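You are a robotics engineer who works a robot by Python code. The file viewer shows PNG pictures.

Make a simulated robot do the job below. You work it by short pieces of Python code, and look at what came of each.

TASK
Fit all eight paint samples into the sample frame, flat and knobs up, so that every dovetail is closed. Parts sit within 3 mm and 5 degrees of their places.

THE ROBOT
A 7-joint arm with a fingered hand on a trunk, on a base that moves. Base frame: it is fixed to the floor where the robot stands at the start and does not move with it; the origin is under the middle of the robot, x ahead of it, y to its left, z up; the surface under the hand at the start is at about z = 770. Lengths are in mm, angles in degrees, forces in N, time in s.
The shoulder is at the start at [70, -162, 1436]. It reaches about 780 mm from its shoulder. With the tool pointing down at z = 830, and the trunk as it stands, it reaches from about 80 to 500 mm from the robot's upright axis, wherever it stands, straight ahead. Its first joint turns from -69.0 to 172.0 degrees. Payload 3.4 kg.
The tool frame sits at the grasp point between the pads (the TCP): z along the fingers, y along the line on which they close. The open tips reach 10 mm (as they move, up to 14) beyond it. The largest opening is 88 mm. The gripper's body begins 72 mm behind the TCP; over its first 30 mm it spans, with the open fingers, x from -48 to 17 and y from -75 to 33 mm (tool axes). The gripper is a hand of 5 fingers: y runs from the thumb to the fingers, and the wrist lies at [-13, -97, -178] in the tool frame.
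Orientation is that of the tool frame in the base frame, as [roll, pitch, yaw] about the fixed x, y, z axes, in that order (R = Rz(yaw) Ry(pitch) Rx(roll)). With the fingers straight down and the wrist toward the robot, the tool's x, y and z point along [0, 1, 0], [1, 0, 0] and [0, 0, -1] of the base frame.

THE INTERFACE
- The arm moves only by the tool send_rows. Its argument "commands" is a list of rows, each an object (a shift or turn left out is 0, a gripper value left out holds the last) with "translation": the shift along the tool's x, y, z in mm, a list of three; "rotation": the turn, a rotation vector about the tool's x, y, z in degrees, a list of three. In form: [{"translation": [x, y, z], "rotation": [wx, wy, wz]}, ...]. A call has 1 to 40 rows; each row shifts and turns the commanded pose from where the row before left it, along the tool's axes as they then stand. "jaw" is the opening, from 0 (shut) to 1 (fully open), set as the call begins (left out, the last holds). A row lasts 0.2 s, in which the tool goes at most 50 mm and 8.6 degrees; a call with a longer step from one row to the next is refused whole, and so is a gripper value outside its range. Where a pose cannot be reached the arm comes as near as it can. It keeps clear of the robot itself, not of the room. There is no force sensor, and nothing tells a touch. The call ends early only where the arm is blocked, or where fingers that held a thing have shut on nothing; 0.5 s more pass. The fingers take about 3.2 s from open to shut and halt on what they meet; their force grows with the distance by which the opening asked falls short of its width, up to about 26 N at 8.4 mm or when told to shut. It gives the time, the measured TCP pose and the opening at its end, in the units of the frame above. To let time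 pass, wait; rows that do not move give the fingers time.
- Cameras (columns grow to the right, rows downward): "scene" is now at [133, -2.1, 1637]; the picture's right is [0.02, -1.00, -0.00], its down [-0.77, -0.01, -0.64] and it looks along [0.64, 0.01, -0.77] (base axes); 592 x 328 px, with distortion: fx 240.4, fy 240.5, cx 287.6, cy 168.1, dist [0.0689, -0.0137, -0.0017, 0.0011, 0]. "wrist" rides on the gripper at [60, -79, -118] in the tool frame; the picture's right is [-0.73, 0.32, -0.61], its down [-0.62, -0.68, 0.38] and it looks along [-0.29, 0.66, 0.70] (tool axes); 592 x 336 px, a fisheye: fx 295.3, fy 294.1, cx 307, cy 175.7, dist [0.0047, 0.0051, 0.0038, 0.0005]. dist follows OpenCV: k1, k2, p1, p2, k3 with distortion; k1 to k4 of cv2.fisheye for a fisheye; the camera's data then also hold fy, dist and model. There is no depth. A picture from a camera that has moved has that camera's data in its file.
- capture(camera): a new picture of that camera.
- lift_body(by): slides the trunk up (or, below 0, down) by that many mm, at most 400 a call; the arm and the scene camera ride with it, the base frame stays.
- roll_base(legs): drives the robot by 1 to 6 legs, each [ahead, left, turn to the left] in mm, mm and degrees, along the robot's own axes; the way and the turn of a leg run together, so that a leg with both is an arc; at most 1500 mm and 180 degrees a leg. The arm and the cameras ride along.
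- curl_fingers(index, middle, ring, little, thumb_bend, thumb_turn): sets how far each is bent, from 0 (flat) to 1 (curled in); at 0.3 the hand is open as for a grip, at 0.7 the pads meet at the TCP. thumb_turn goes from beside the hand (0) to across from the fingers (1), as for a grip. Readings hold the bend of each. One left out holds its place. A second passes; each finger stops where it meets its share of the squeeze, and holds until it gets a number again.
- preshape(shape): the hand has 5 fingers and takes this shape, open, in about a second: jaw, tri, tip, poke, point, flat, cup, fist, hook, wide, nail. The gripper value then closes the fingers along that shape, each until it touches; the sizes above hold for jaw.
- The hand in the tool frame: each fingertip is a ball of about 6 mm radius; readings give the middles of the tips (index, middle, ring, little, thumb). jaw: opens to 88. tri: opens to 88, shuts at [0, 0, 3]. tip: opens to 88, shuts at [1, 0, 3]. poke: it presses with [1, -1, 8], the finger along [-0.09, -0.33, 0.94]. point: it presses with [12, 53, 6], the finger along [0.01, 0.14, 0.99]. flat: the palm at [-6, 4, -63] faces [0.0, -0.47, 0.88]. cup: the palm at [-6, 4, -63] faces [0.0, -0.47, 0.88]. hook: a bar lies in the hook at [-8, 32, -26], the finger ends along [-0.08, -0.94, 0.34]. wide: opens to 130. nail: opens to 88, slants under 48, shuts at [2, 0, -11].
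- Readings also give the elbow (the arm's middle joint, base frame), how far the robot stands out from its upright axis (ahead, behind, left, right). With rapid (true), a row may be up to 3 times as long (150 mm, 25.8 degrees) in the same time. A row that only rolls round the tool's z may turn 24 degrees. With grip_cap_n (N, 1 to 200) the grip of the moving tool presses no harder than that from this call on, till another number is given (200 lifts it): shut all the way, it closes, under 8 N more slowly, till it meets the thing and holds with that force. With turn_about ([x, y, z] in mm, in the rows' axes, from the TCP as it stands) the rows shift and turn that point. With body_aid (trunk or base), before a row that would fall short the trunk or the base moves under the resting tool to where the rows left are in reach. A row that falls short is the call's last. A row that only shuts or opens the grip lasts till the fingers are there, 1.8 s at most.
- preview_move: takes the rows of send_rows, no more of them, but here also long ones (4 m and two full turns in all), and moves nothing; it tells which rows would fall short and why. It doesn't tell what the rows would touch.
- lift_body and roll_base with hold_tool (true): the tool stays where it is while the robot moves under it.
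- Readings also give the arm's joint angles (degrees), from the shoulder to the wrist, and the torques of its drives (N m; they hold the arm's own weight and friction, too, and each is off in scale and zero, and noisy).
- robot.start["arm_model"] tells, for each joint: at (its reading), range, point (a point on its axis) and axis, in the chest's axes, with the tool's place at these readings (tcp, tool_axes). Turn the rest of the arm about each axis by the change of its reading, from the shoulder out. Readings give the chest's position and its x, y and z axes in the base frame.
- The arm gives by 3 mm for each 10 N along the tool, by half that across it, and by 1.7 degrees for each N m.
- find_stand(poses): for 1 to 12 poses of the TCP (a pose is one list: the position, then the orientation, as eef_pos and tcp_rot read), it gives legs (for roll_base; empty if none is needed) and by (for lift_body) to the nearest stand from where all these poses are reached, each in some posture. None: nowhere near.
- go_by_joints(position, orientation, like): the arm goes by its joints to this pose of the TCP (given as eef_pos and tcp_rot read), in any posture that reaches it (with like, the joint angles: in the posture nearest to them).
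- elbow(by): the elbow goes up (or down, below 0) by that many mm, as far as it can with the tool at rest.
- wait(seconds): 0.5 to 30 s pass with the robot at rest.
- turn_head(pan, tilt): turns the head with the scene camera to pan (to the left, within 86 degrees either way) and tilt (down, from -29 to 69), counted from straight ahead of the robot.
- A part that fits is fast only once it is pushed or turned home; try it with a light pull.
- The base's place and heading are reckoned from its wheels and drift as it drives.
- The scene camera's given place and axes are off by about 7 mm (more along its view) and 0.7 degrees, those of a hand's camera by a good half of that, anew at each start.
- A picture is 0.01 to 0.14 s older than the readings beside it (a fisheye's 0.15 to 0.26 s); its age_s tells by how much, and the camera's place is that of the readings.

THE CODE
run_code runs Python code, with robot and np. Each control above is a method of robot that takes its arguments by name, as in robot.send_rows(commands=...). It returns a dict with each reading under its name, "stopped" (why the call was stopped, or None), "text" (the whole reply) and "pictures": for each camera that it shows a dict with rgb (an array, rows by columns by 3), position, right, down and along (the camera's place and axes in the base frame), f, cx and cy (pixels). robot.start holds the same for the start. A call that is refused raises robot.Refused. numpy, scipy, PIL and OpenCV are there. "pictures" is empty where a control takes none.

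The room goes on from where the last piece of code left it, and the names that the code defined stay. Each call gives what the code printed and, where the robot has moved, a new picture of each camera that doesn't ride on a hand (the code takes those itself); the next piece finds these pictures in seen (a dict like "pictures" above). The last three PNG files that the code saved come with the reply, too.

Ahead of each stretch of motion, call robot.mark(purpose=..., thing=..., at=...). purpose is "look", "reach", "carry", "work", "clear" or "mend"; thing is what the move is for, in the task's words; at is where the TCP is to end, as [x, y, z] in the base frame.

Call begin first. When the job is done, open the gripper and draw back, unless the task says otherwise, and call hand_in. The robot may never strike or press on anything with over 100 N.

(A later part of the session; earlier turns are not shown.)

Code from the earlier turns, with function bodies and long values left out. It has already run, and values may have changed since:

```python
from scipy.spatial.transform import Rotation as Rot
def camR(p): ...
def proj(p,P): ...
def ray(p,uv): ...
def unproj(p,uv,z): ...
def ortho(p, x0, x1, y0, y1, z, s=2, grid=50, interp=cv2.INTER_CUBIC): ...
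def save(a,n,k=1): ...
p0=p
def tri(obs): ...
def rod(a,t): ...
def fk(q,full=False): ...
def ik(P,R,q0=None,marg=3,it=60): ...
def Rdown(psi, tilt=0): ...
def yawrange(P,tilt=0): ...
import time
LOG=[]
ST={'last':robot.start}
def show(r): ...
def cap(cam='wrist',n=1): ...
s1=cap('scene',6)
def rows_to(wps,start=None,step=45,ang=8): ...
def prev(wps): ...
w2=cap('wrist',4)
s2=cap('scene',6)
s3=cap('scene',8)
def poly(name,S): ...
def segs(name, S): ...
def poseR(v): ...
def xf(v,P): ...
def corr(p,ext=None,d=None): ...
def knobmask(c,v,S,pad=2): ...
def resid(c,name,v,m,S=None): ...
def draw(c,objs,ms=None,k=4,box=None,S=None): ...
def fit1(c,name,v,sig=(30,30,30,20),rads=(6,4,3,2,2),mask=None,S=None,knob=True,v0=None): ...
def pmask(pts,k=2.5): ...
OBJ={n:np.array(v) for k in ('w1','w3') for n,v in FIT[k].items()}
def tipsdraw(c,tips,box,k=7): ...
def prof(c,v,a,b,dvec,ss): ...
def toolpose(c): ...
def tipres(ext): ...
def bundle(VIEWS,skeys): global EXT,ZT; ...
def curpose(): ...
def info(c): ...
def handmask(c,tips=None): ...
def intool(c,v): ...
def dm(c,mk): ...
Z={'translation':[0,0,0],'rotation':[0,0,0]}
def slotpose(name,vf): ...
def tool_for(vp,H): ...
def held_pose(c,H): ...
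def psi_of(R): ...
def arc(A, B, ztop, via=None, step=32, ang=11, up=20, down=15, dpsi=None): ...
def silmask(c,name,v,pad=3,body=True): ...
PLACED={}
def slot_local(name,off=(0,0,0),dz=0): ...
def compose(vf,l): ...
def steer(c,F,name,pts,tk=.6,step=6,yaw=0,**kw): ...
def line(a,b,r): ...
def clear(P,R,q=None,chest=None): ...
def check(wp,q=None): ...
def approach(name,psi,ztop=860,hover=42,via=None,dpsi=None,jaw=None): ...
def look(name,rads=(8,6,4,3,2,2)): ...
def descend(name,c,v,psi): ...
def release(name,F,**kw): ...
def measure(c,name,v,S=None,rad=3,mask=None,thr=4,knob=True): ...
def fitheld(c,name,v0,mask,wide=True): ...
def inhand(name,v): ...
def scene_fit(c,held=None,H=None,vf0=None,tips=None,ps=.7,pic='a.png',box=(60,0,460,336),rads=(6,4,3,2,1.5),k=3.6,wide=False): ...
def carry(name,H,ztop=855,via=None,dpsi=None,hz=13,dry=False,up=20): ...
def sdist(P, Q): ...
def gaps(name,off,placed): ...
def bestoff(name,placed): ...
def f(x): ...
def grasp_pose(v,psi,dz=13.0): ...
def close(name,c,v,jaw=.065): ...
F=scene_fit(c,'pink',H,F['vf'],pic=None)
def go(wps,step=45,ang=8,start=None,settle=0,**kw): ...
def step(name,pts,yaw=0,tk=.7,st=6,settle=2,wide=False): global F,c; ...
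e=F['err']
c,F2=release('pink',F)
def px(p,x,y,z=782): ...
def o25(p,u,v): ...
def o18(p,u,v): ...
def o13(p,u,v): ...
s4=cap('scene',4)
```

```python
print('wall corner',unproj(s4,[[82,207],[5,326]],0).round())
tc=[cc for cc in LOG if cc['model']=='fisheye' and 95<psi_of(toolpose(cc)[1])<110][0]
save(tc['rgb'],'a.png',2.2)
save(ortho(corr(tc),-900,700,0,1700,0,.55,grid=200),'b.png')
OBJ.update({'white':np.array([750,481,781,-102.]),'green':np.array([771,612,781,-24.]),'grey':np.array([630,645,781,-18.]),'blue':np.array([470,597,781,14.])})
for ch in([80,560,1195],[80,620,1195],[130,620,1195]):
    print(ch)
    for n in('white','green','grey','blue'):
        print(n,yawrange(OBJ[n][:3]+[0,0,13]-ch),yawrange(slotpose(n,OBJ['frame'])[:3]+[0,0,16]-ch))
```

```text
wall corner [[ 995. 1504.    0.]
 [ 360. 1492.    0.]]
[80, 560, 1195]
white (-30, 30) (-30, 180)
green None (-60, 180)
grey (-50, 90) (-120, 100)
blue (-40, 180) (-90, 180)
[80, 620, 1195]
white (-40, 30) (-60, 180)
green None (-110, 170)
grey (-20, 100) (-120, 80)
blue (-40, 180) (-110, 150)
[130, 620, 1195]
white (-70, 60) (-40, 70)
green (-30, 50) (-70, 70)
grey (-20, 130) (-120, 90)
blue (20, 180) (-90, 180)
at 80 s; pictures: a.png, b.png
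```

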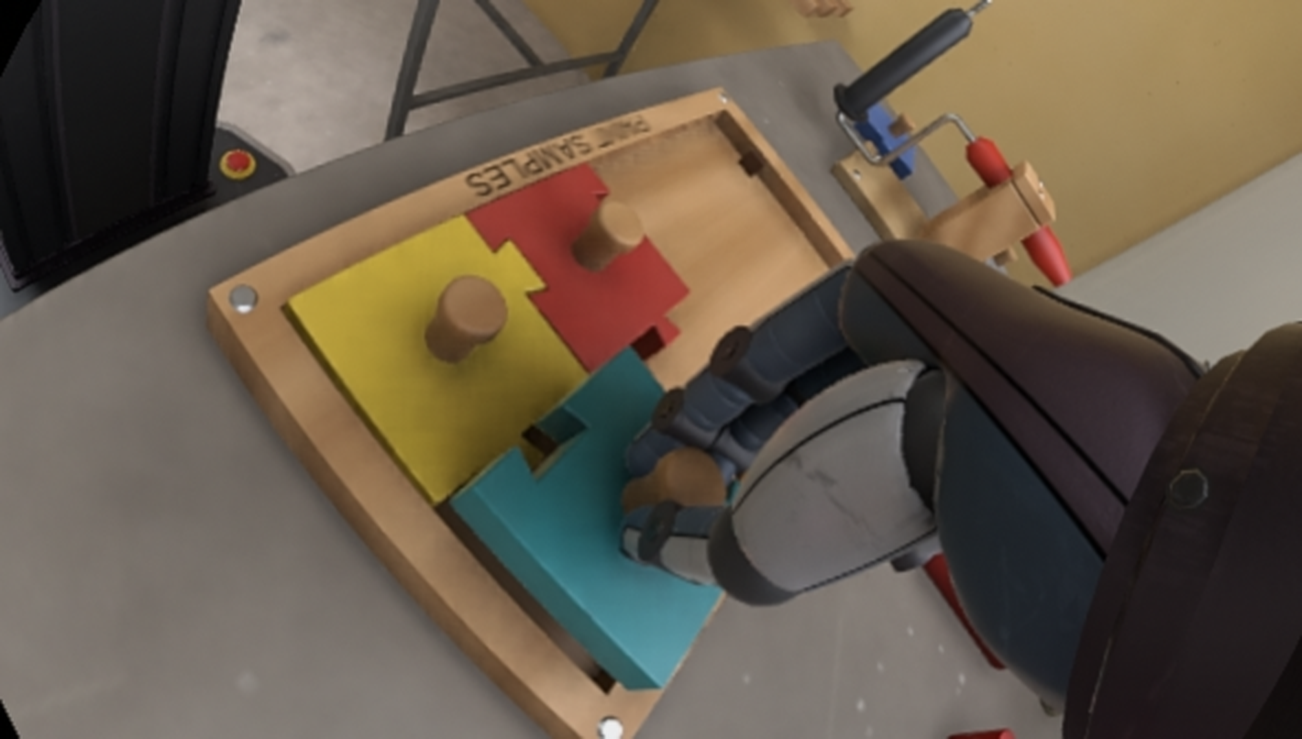

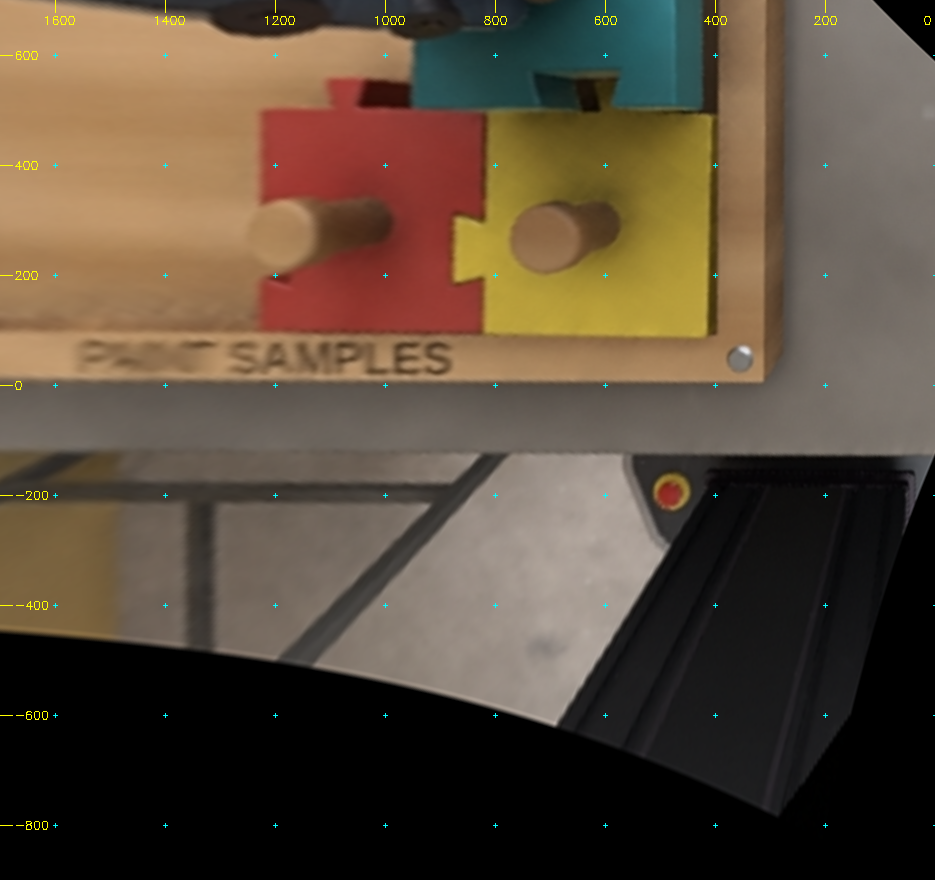

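```python
robot.mark(purpose='look',thing='floor to the left, on the way to the paint samples',at=[497,229,803])
r=robot.turn_head(pan=75,tilt=55);show(r)
s5=cap('scene',4)
save(s5['rgb'],'a.png',2.4)
save(ortho(s5,-900,900,0,1700,0,.5,grid=200),'b.png')
```

```text
{'stopped': None, 't': 82.2, 'eef_pos': [496.9, 229.0, 803.3], 'tcp_rot': [179.4, 0.1, 130.0], 'finger_gap': 31.6, 'joint angles': [62.9, 22.9, -99.8, 101.6, 28.1, -52.4, 59.0], 'robot x, y, heading': [51.5, 167.2, 0.2], 'chest position': [50.0, 166.1, 1194.9]}
at 82 s; pictures: scene, a.png, b.png
```

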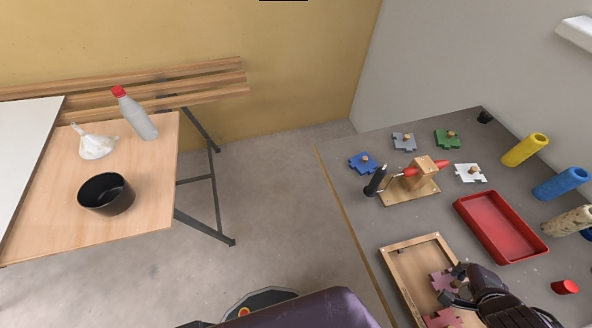

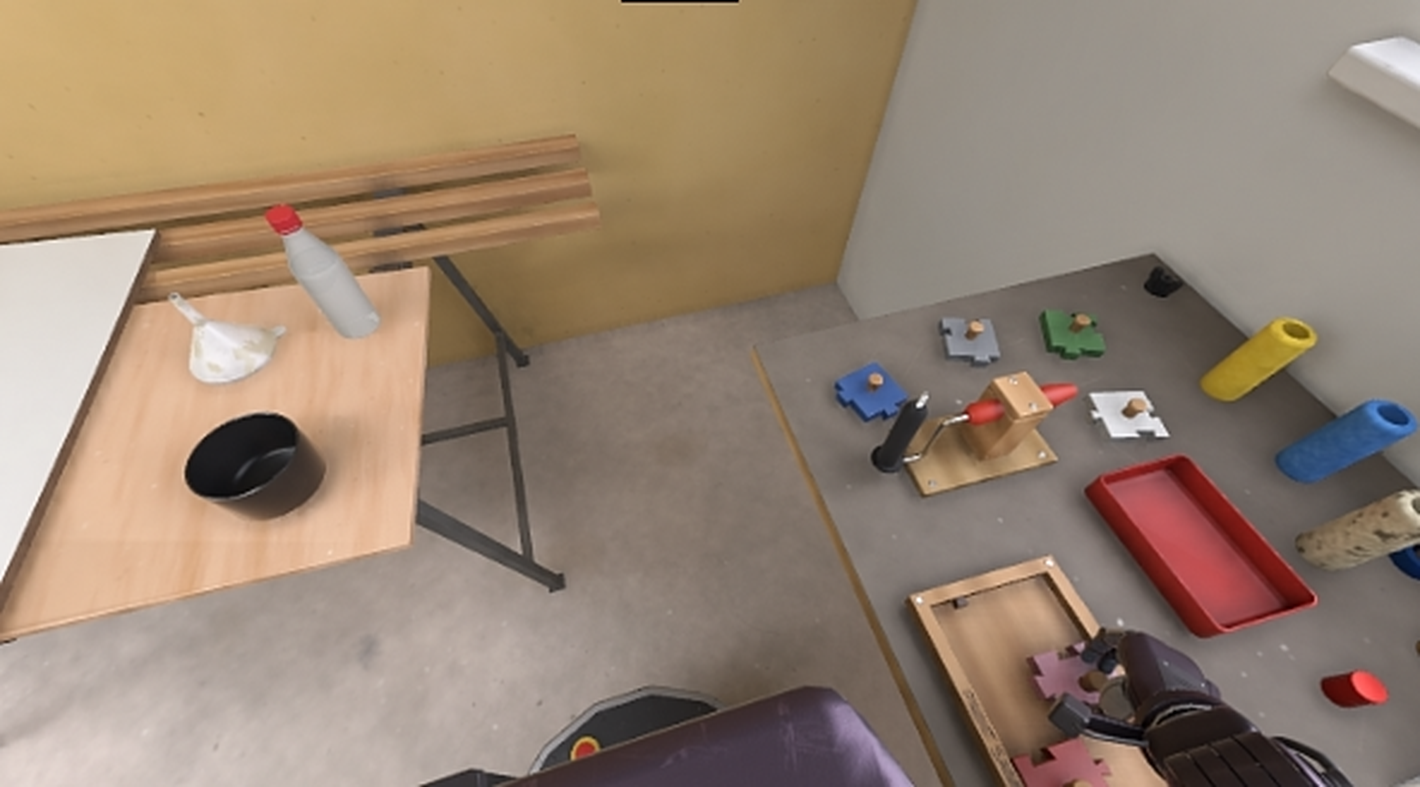

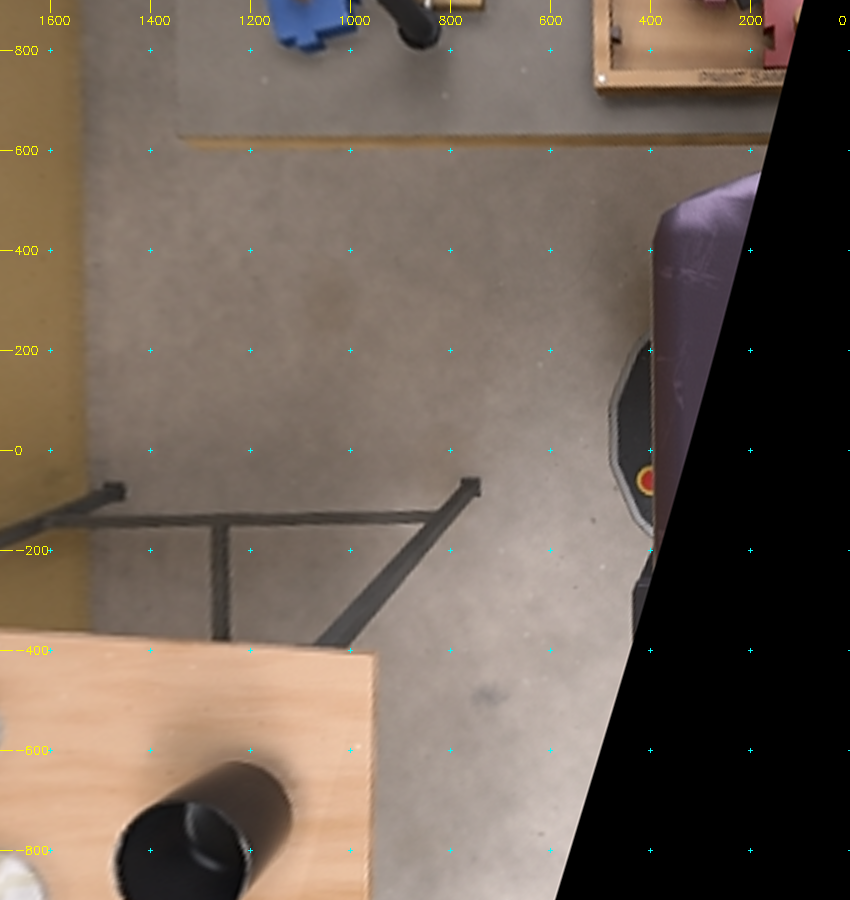

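```python
print(s5['position'],unproj(s5,[[411/2.4,545/2.4]],700).round(),unproj(s5,[[411/2.4,545/2.4]],770).round(),unproj(s5,[[411/2.4,545/2.4]],900).round())
f4=lambda u,v:(s4,np.array([u/4-.4,60+v/4-.4]));f5=lambda u,v:(s5,np.array([u/2.4,v/2.4]))
for nm,b,t in(('ytube',(825,275),(793,180)),('btube',(945,277),(925,184)),('beige',(1030,322),(1019,232))):
    B_=unproj(s4,[f4(*b)[1]],770)[0];print(nm,B_.round(),[unproj(s4,[f4(*t)[1]],z)[0].round() for z in(860,875)])
print('tray',unproj(s4,[f4(872,358)[1],f4(848,458)[1],f4(1065,458)[1]],802).round())
OBS={'roller':np.r_[line([433,493,780],[433,493,905],16),line([433,493,905],[433,493,932],6)],
'post':np.r_[np.concatenate([line([x,y,780],[x,y,868],10) for x in(555,575) for y in(478,495,512)]),line([480,495,859],[630,495,859],15),line([478,495,790],[478,495,859],5)],
'ytube':line([893,488,780],[893,488,860],20),'btube':line([890,372,780],[890,372,860],20),'beige':line([825,285,780],[825,285,860],20),
'tray':np.r_[line([640,408,797],[750,408,797],6),line([640,408,797],[640,240,797],6),line([750,408,797],[750,240,797],6)]}
def handok(n):
    return {psi:min(d for d,_ in clear(*grasp_pose(OBJ[n],psi)).values()) for psi in range(-90,181,15)}
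for n in('white','green','grey','blue'):print(n,handok(n))
def reach(P,psi,ch,hd,q=None):
    Rz=Rot.from_euler('z',-hd,degrees=True).as_matrix()
    return ik(Rz@(P-ch),Rz@Rdown(psi),q if q is not None else np.array([60,35,-90,100,35,-50,60.]),marg=4,it=40)
t=time.time()
for ch,hd in(([150,540,1195],0),([170,560,1195],0),([150,540,1240],0),([200,600,1195],-20),([220,640,1195],-30)):
    ch=np.array(ch,float);print(ch,hd)
    for n,rng in(('white',range(-75,31,15)),('green',range(-45,61,15)),('grey',range(-45,76,15)),('blue',range(-45,61,15))):
        S_=slotpose(n,OBJ['frame'])[:3]
        print(' ',n,[psi for psi in rng if all(reach(P,a,ch,hd)[1]<1 for P,a in((OBJ[n][:3]+[0,0,13],psi),(OBJ[n][:3]+[0,0,70],psi),(S_+[0,0,16],psi-OBJ[n][3]),(S_+[0,0,70],psi-OBJ[n][3])))])
print(time.time()-t)
```

```text
[ 119.9  238.5 1389.7] [[-141.  590.  700.]] [[-114.  554.  770.]] [[-65. 488. 900.]]
ytube [898. 495. 770.] [array([924., 506., 860.]), array([903., 496., 875.])]
btube [898. 379. 770.] [array([922., 386., 860.]), array([901., 380., 875.])]
beige [837. 291. 770.] [array([855., 293., 860.]), array([836., 289., 875.])]
tray [[756. 415. 802.]
 [648. 412. 802.]
 [650. 242. 802.]]
white {-90: 23, -75: 20, -60: 21, -45: 19, -30: 20, -15: 29, 0: 29, 15: 24, 30: 17, 45: 21, 60: 21, 75: 24, 90: 25, 105: 23, 120: 24, 135: 29, 150: 34, 165: 40, 180: 44}
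green {-90: 94, -75: 92, -60: 90, -45: 93, -30: 87, -15: 78, 0: 78, 15: 80, 30: 80, 45: 79, 60: 63, 75: 58, 90: 63, 105: 65, 120: 67, 135: 69, 150: 55, 165: 46, 180: 47}
grey {-90: 63, -75: 57, -60: 59, -45: 59, -30: 69, -15: 83, 0: 73, 15: 58, 30: 45, 45: 47, 60: 46, 75: 48, 90: 34, 105: 27, 120: 33, 135: 34, 150: 47, 165: 68, 180: 91}
blue {-90: 26, -75: 18, -60: 18, -45: 11, -30: 16, -15: 26, 0: 32, 15: 21, 30: 8, 45: -4, 60: -14, 75: -7, 90: -9, 105: -29, 120: -15, 135: 10, 150: 14, 165: 15, 180: 15}
[ 150.  540. 1195.] 0
  white [-75, -60, -45, -30, -15, 0, 15, 30]
  green [-15, 0, 15, 30, 45]
  grey [-30, -15, 0, 15, 30, 45, 60, 75]
  blue [30, 45, 60]
[ 170.  560. 1195.] 0
  white [-75, -60, -45, -30, -15, 0, 15, 30]
  green [-30, -15, 0, 15, 30, 45, 60]
  grey [-45, -30, -15, 0, 15, 30, 45, 60, 75]
  blue [30, 45, 60]
[ 150.  540. 1240.] 0
  white [-60, -45, -30, -15, 0, 15, 30]
  green [0, 15, 30]
  grey [-30, -15, 0, 15, 30, 45, 60, 75]
  blue [15, 30, 45, 60]
[ 200.  600. 1195.] -20
  white [-60, -45, -30, -15, 0, 15, 30]
  green [-15, 0, 15, 30, 45]
  grey [-15, 0, 15, 30, 45, 60, 75]
  blue [30, 45, 60]
[ 220.  640. 1195.] -30
  white [-60, -45, -30, -15, 0, 15, 30]
  green [0, 15, 30, 45]
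  grey [-15, 0, 15, 30, 45, 60, 75]
  blue [15, 30, 45, 60]
1.2857627868652344
at 82 s; pictures: none, as the robot has not moved
```

```python
robot.mark(purpose='clear',thing='pink paint sample',at=[497,229,925])
P,R=curpose()
go([(P+[0,0,25],R,13),([497,240,925],Rdown(25),35)])
c9=cap('wrist',4);F9=scene_fit(c9,pic='b.png',box=(0,0,400,336))
robot.mark(purpose='reach',thing='grey paint sample',at=[630,645,794])
r=robot.roll_base(legs=[[120,360,0]]);show(r);print(r['stands out'])
s6=cap('scene',2);save(s6['rgb'],'c.png',2)
c=cap('wrist',4);info(c);save(c['rgb'],'a.png',2.5)
```

```text
{'stopped': None, 't': 83.7, 'eef_pos': [496.4, 240.5, 927.7], 'tcp_rot': [-180.0, -0.2, 115.1], 'finger_gap': 34.6, 'joint angles': [78.8, 19.3, -96.2, 114.3, 40.2, -74.8, 77.3], 'robot x, y, heading': [51.5, 167.2, 0.2], 'chest position': [50.1, 166.3, 1194.8]}
frame [467.14 196.15 788.23  -0.5    0.19  -0.11   2.69] {'frame': (216, 0.08), 'yellow': (0, None), 'red': (12, 0.07), 'teal': (0, None), 'pink': (147, 0.07)}
placed {'yellow': [-0.29, 0.22, -0.6], 'red': [0.46, -0.25, -0.0], 'teal': [0.1, 0.01, 1.21], 'pink': [0.21, -0.02, -0.84]}
{'stopped': None, 't': 86.4, 'eef_pos': [613.7, 589.9, 927.5], 'tcp_rot': [-179.9, -0.2, 115.2], 'finger_gap': 34.6, 'joint angles': [78.8, 19.3, -96.2, 114.2, 40.2, -74.7, 77.1], 'robot x, y, heading': [167.5, 515.3, -0.1], 'chest position': [167.4, 512.1, 1195.9]}
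[501.0, 261.0, 261.0, 293.0]
tool [614.41 589.33 926.66] [-179.84   -0.11  115.15]
at 86 s; pictures: scene, b.png, c.png, a.png
```

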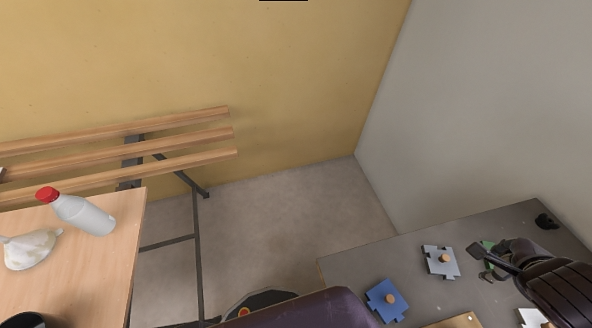

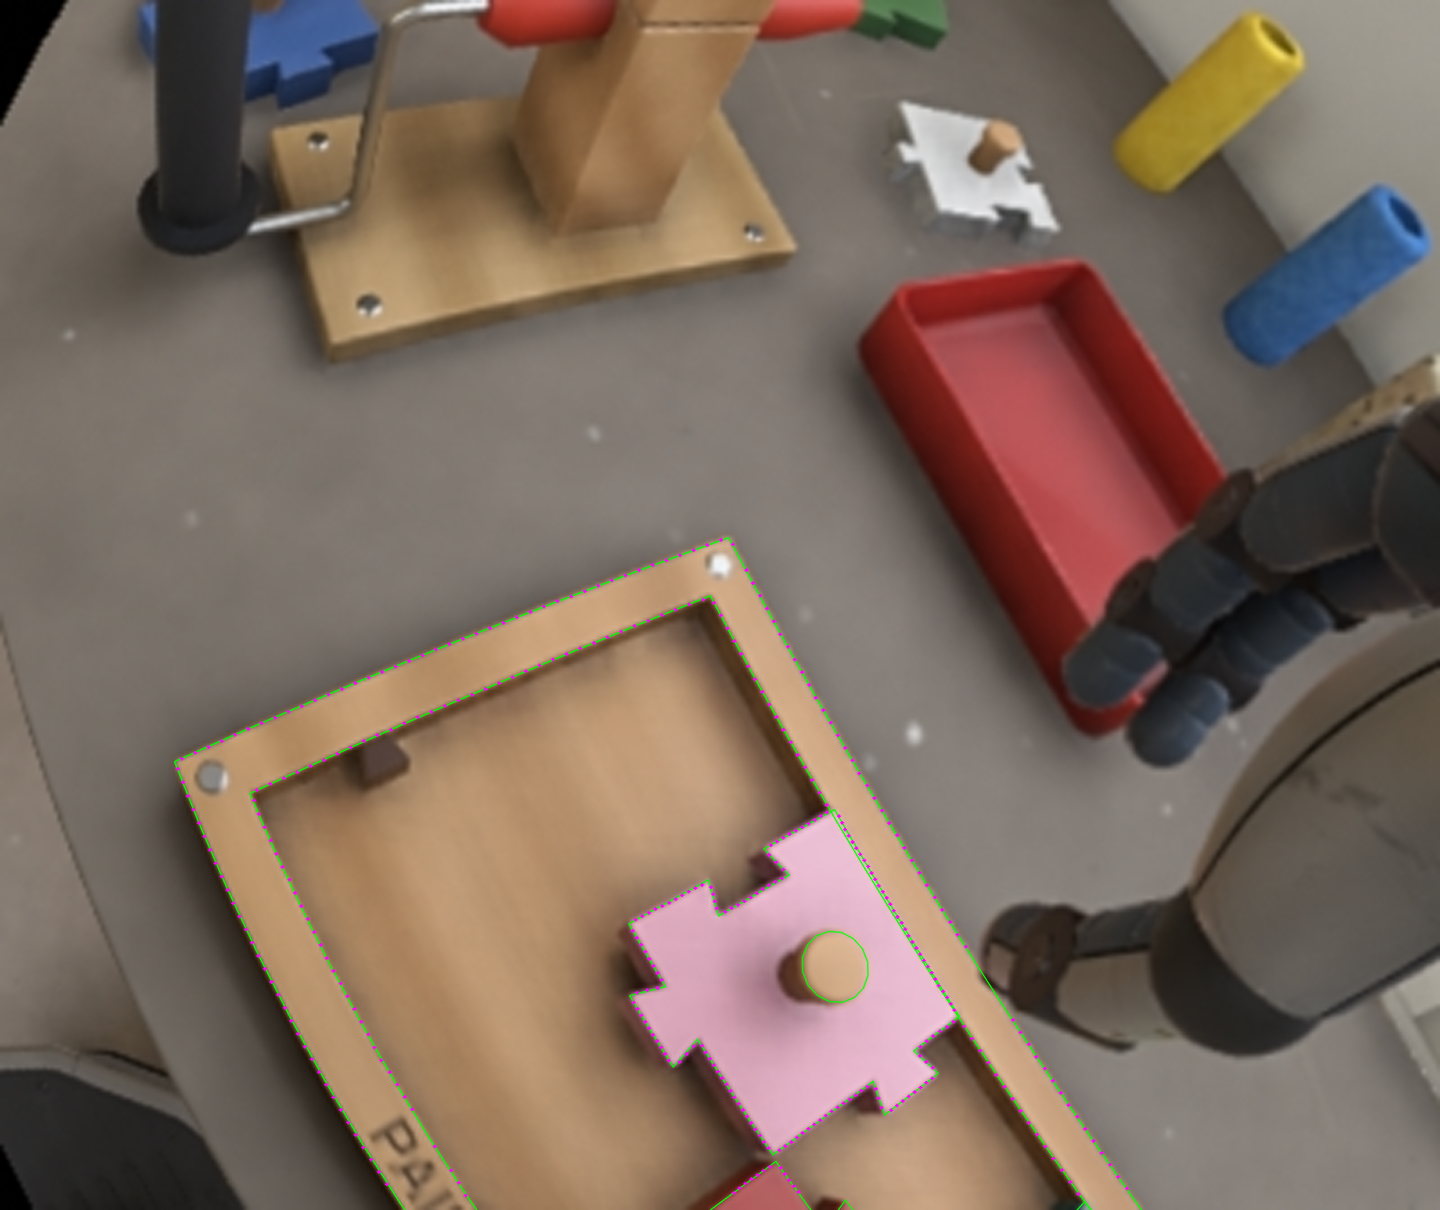

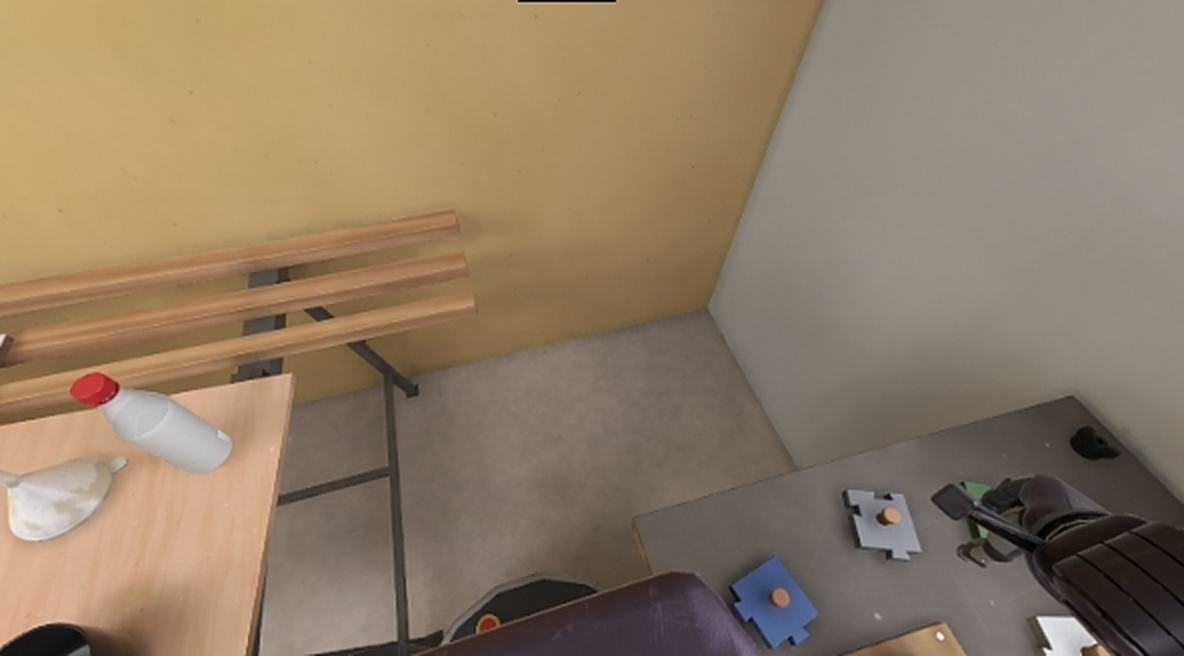

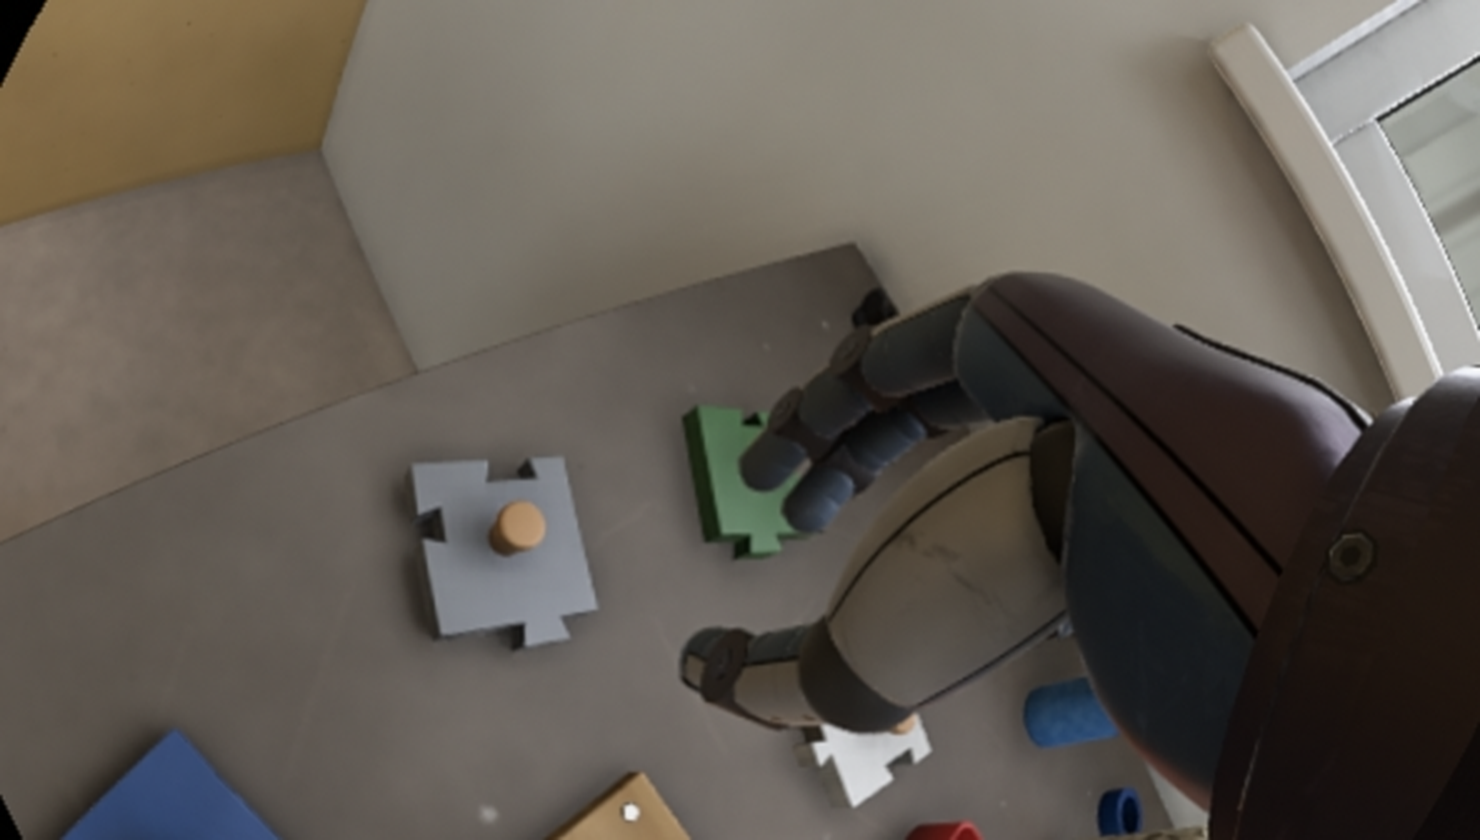

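```python
r=robot.turn_head(pan=-5,tilt=58);show(r)
s7=cap('scene',4)
for s_ in(s3,s7):
    vf,mf,e=fit1(corr(s_),'frame',OBJ['frame']+[5,5,0,0],sig=(15,15,.1,2),rads=(5,3,2,1.5));print(vf.round(2),len(mf),e)
print('screw',unproj(corr(c),[[630/2.5-.3,812/2.5-.3]],779).round(1),unproj(corr(w2),[o18(w2,360,416)[1]],779).round(1))
c,v=look('grey');OBJ['grey']=v.copy()
save(draw(corr(s7),{'frame':vf},[mf],k=2.5),'b.png')
for psi in(10,20,30):check(arc(curpose(),grasp_pose(v,psi),900))
```

```text
{'stopped': None, 't': 88.3, 'eef_pos': [613.5, 589.7, 927.6], 'tcp_rot': [-180.0, -0.2, 115.2], 'finger_gap': 34.6, 'joint angles': [78.8, 19.3, -96.2, 114.2, 40.2, -74.7, 77.2], 'robot x, y, heading': [167.6, 515.4, -0.1], 'chest position': [167.3, 511.8, 1195.9]}
[473.96 188.83 787.02   0.64] 116 0.29978691146787834
[475.53 196.66 787.02   0.27] 124 0.24138801258764317
screw [[616.1 516.8 779. ]] [[615.6 520.8 779. ]]
tool [614.24 589.19 926.87] [-179.86   -0.13  115.16]
grey [635.81 637.9  780.44 -20.36] 71 0.09 intool [ 34.59  40.59 146.42]
{'roller': (140, 2), 'post': (57, 0), 'ytube': (219, 1), 'btube': (278, 1), 'beige': (311, 1), 'tray': (192, 0)}
n 7 ikerr 0.3 q [  63.    4. -103.   86.   25.  -71.   90.] {'roller': (62, 7, 6), 'post': (56, 2, 6)}
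n 7 ikerr 0.3 q [  64.    6. -103.   87.   26.  -64.   82.] {'roller': (66, 7, 6), 'post': (46, 2, 5)}
n 7 ikerr 0.2 q [  65.    9. -104.   88.   28.  -56.   73.] {'post': (40, 2, 6)}
at 88 s; pictures: scene, a.png, b.png
```

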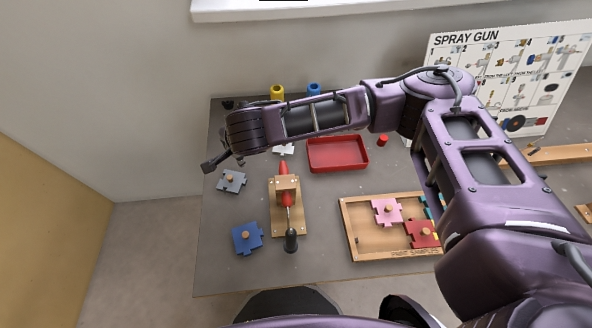

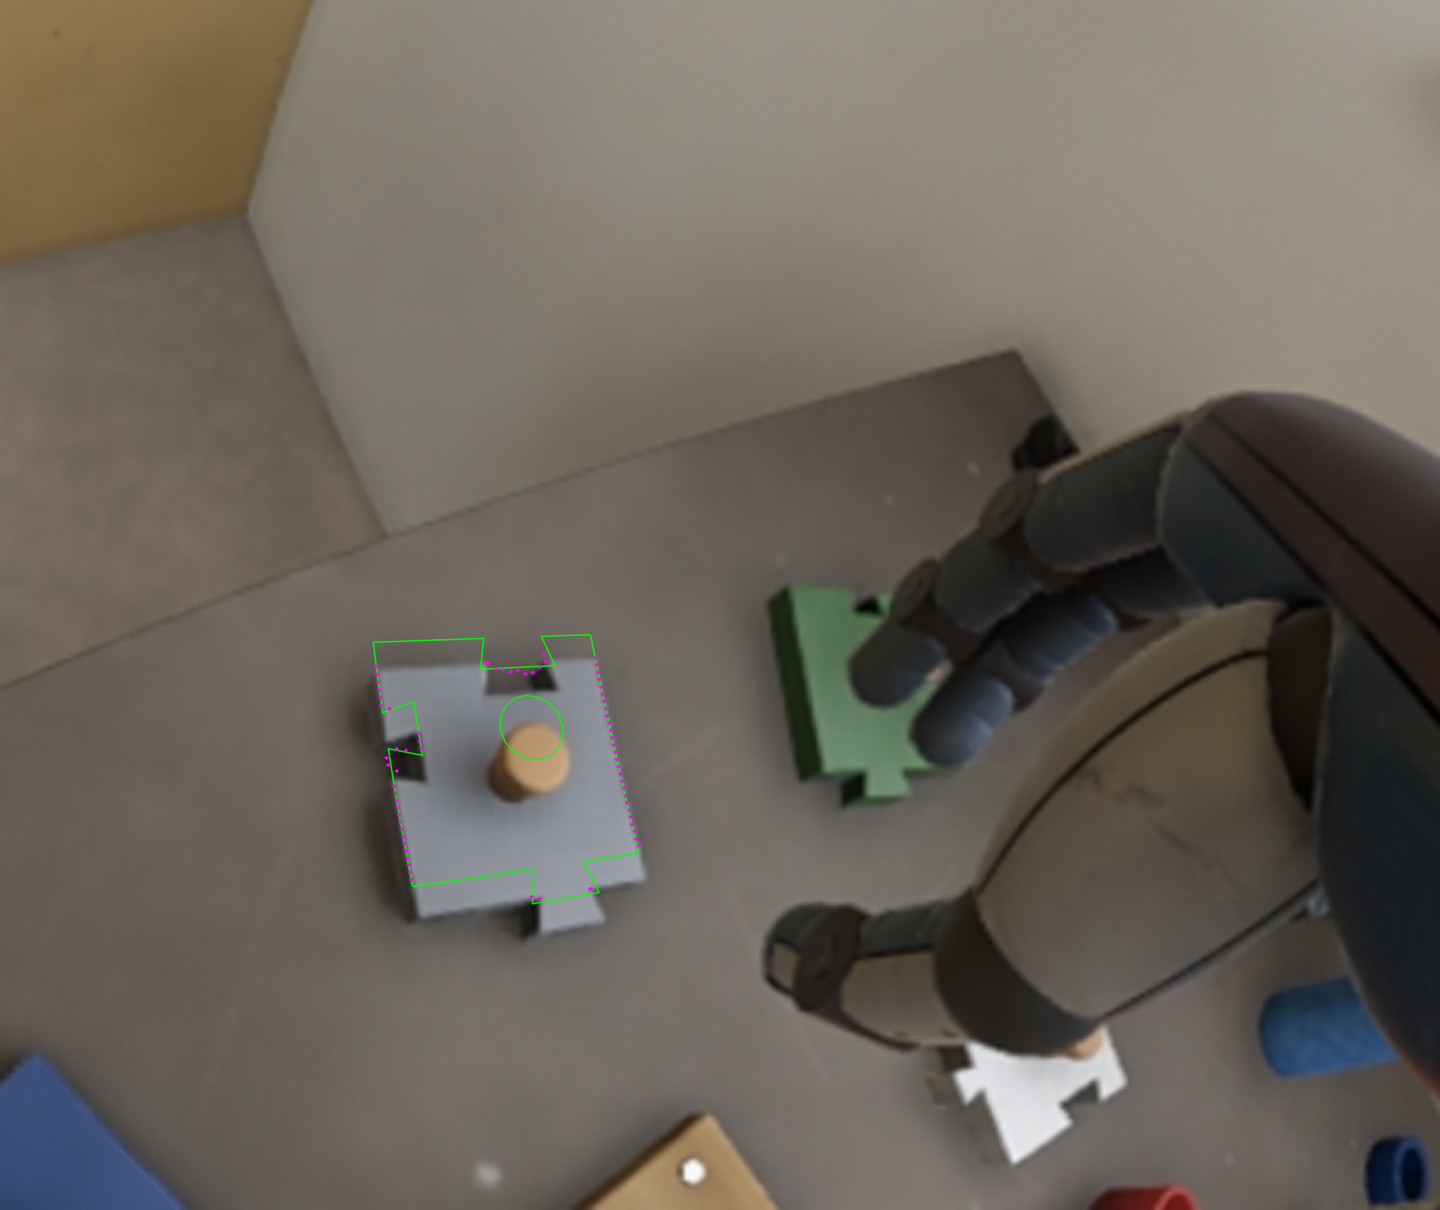

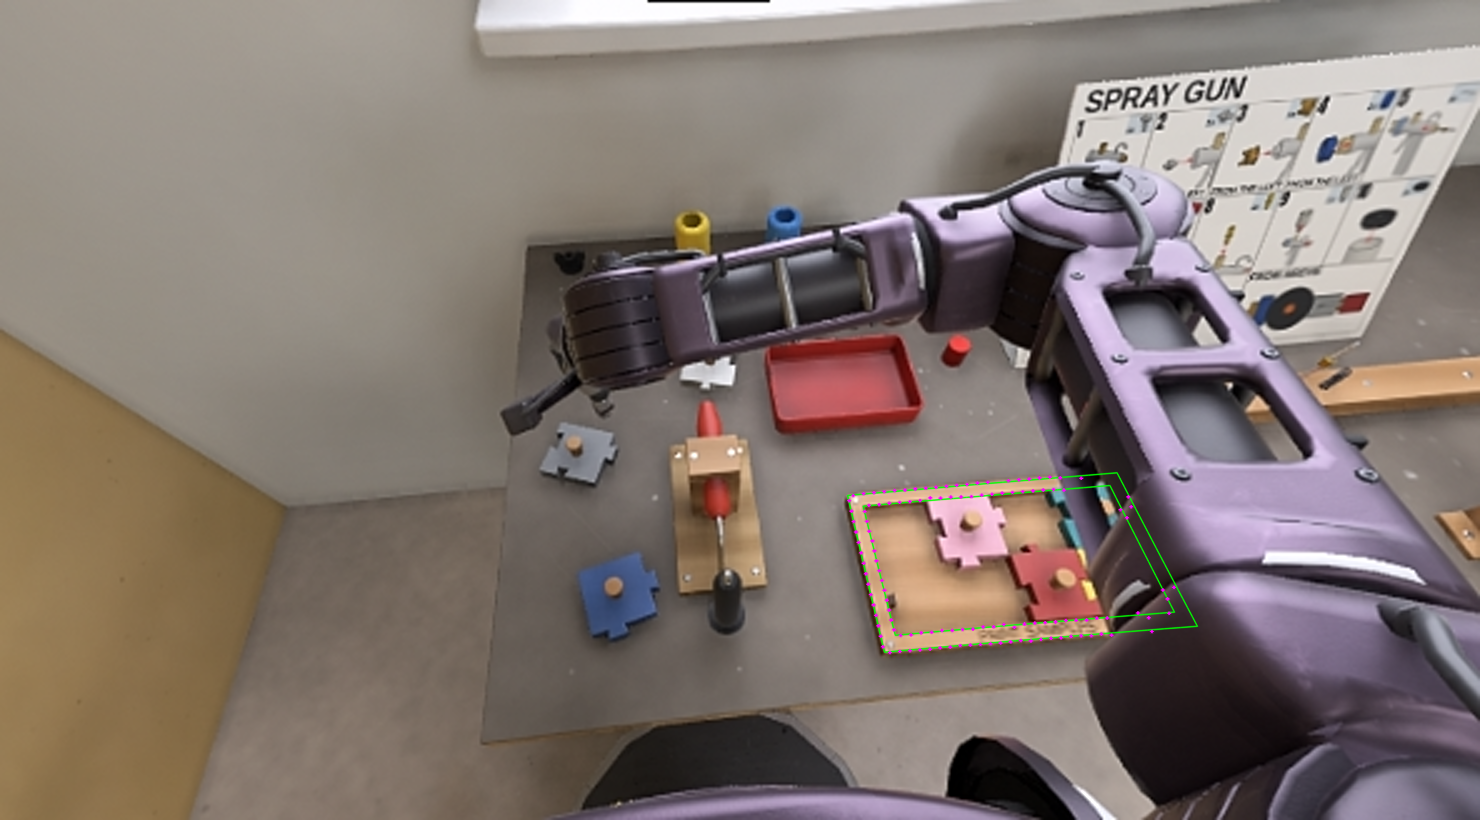

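```python
def look(name,rads=(6,4,3,2,2),sp=0):
    c=cap('wrist',4);info(c);mk=handmask(c);cc=corr(c);best=None
    for dx,dy in ([(0,0)]+([(a,b) for a in(-sp,0,sp) for b in(-sp,0,sp) if a or b] if sp else [])):
        v,m,e=fit1(cc,name,OBJ[name]+[dx,dy,0,0],sig=(10,10,2,10),mask=mk,knob=False,rads=rads)
        s=np.exp(-resid(cc,name,v,m)**2/.5).sum()
        if best is None or s>best[0]+1:best=(s,v,m,e)
    s,v,m,e=best;print(name,v.round(2),len(m),round(e,2),'intool',intool(c,v)[0].round(2))
    save(draw(cc,{name:v},[m],k=3.6,box=(60,0,460,336)),'a.png')
    print(clear(*toolpose(c),np.array(ST['last']['joint angles']),np.array(ST['last']['chest position'])))
    return c,v
OBJ['grey']=np.array([633,630,780.5,-20.])
c,v=look('grey',sp=5);OBJ['grey']=v.copy()
for n,uv in(('green',None),('white',None),('blue',None)):
    OBJ[n]=fit1(corr(s7),n,OBJ[n]+[8,-3,0,0],sig=(15,15,.1,10),rads=(4,3,2,1.5),knob=False)[0]-[8,0,0,0] if n=='blue' else OBJ[n]
_,vg=look('green',sp=8);_,vw=look('white',sp=6);print(OBJ['blue'])
psi=20;KT=np.array([-.8,2.2,13.0])
G=grasp_pose(v,psi)
go([(G[0]+[0,0,75],G[1],35),(G[0]+[0,0,35],G[1],22),(G[0]+[0,0,18],G[1],18),(G[0],G[1],10)],start=toolpose(c),settle=1)
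c,v=look('grey',sp=3)
```

```text
tool [614.24 589.19 926.87] [-179.86   -0.13  115.16]
grey [632.99 630.64 780.77 -20.14] 137 0.08 intool [ 29.22  34.95 146.09]
{'roller': (140, 2), 'post': (57, 0), 'ytube': (219, 1), 'btube': (278, 1), 'beige': (311, 1), 'tray': (192, 0)}
tool [614.24 589.19 926.87] [-179.86   -0.13  115.16]
green [769.68 601.52 780.91 -25.88] 49 0.12 intool [-55.25 146.29 145.49]
{'roller': (140, 2), 'post': (57, 0), 'ytube': (219, 1), 'btube': (278, 1), 'beige': (311, 1), 'tray': (192, 0)}
tool [614.24 589.19 926.87] [-179.86   -0.13  115.16]
white [ 742.91  467.86  783.   -104.82] 39 0.06 intool [-164.85   65.23  143.34]
{'roller': (140, 2), 'post': (57, 0), 'ytube': (219, 1), 'btube': (278, 1), 'beige': (311, 1), 'tray': (192, 0)}
[467.23585362 594.23840765 780.99934298  14.21269061]
{'stopped': None, 't': 90.2, 'eef_pos': [632.3, 631.7, 796.0], 'tcp_rot': [180.0, -0.1, 110.0], 'finger_gap': 34.6, 'joint angles': [65.1, 7.3, -104.3, 89.8, 25.8, -64.8, 83.4], 'robot x, y, heading': [167.6, 515.4, -0.1], 'chest position': [167.2, 512.1, 1195.4]}
tool [630.79 631.27 795.21] [179.98  -0.01 109.82]
grey [632.85 630.66 778.91 -19.78] 144 0.24 intool [-1.27  1.73 16.3 ]
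{'roller': (66, 7), 'post': (39, 2), 'ytube': (202, 1), 'btube': (279, 1), 'beige': (298, 7), 'tray': (162, 1)}
at 90 s; pictures: scene, a.png
```

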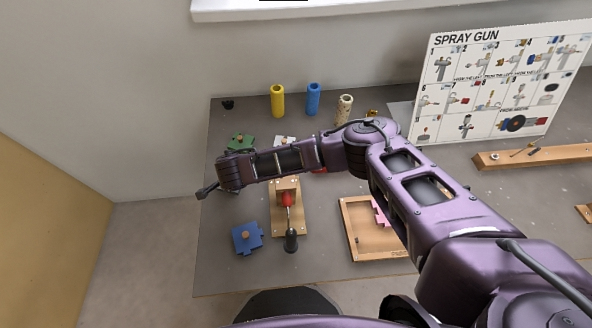

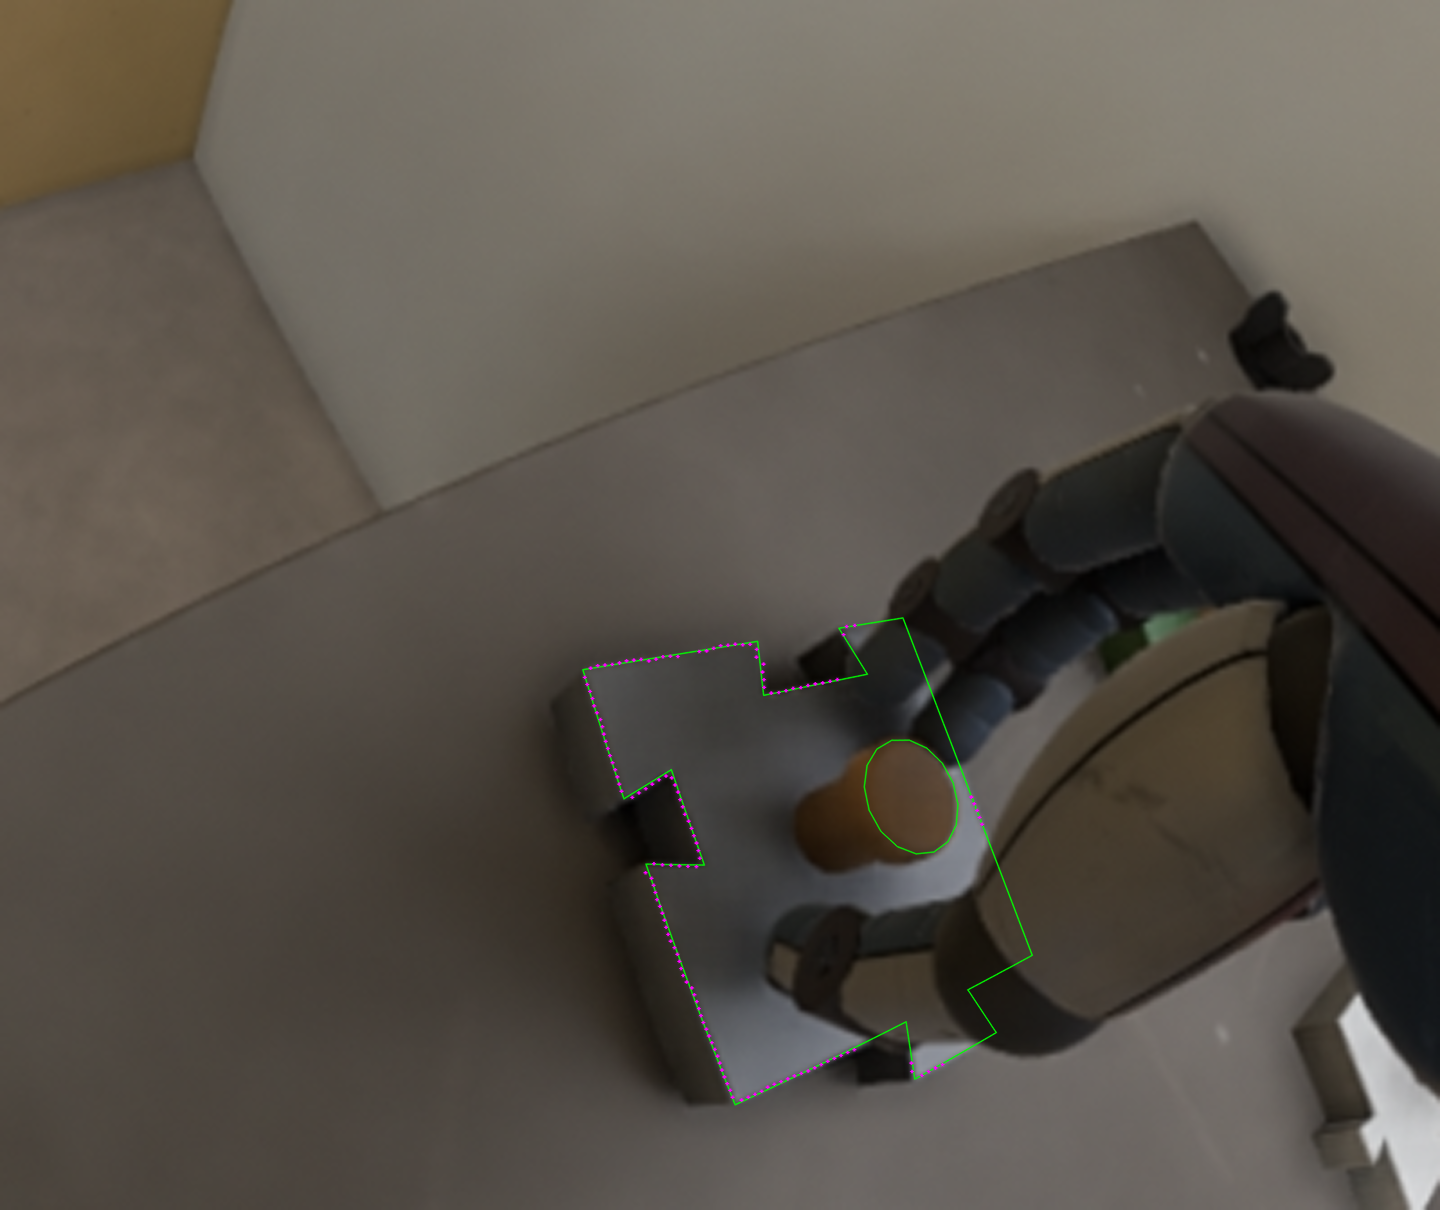

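```python
OBJ['green']=vg.copy();OBJ['white']=np.array([745,470,781,-103.])
H=close('grey',c,v)
OBJ['frame']=np.array([467.5,195.,787.0,-.3])
carry('grey',H,ztop=935,hz=18,dry=True,up=70)
```

```text
{'stopped': None, 't': 91.9, 'eef_pos': [630.6, 632.3, 793.4], 'tcp_rot': [179.7, -0.3, 109.9], 'finger_gap': 8.9, 'joint angles': [64.8, 7.4, -104.3, 89.9, 25.2, -64.6, 83.6], 'robot x, y, heading': [167.6, 515.4, -0.1], 'chest position': [165.8, 514.2, 1195.3]}
[[7.7, 8.1, 3.2], [-7.8, 9.0, 3.2], [-20.3, -5.1, -50.9], [-29.8, -5.6, -55.4], [0.1, -9.8, 2.7]]
[634.61 628.73 781.6  -20.33  -0.84   0.13] 150 0.2020617718684134 [-2.24  2.2  12.5 ]
n 24 ikerr 0.1 q [  82.   94. -124.  108.  116.  -20.  -55.] {'post': (39, 2, 0)}
every row is in reach
fingertips at the last pose, as now bent (base frame): [[499.0, 172.0, 828.0], [509.0, 162.0, 828.0], [506.0, 142.0, 881.0], [512.0, 134.0, 886.0], [490.0, 155.0, 828.0]]
at 92 s; pictures: scene, a.png
```

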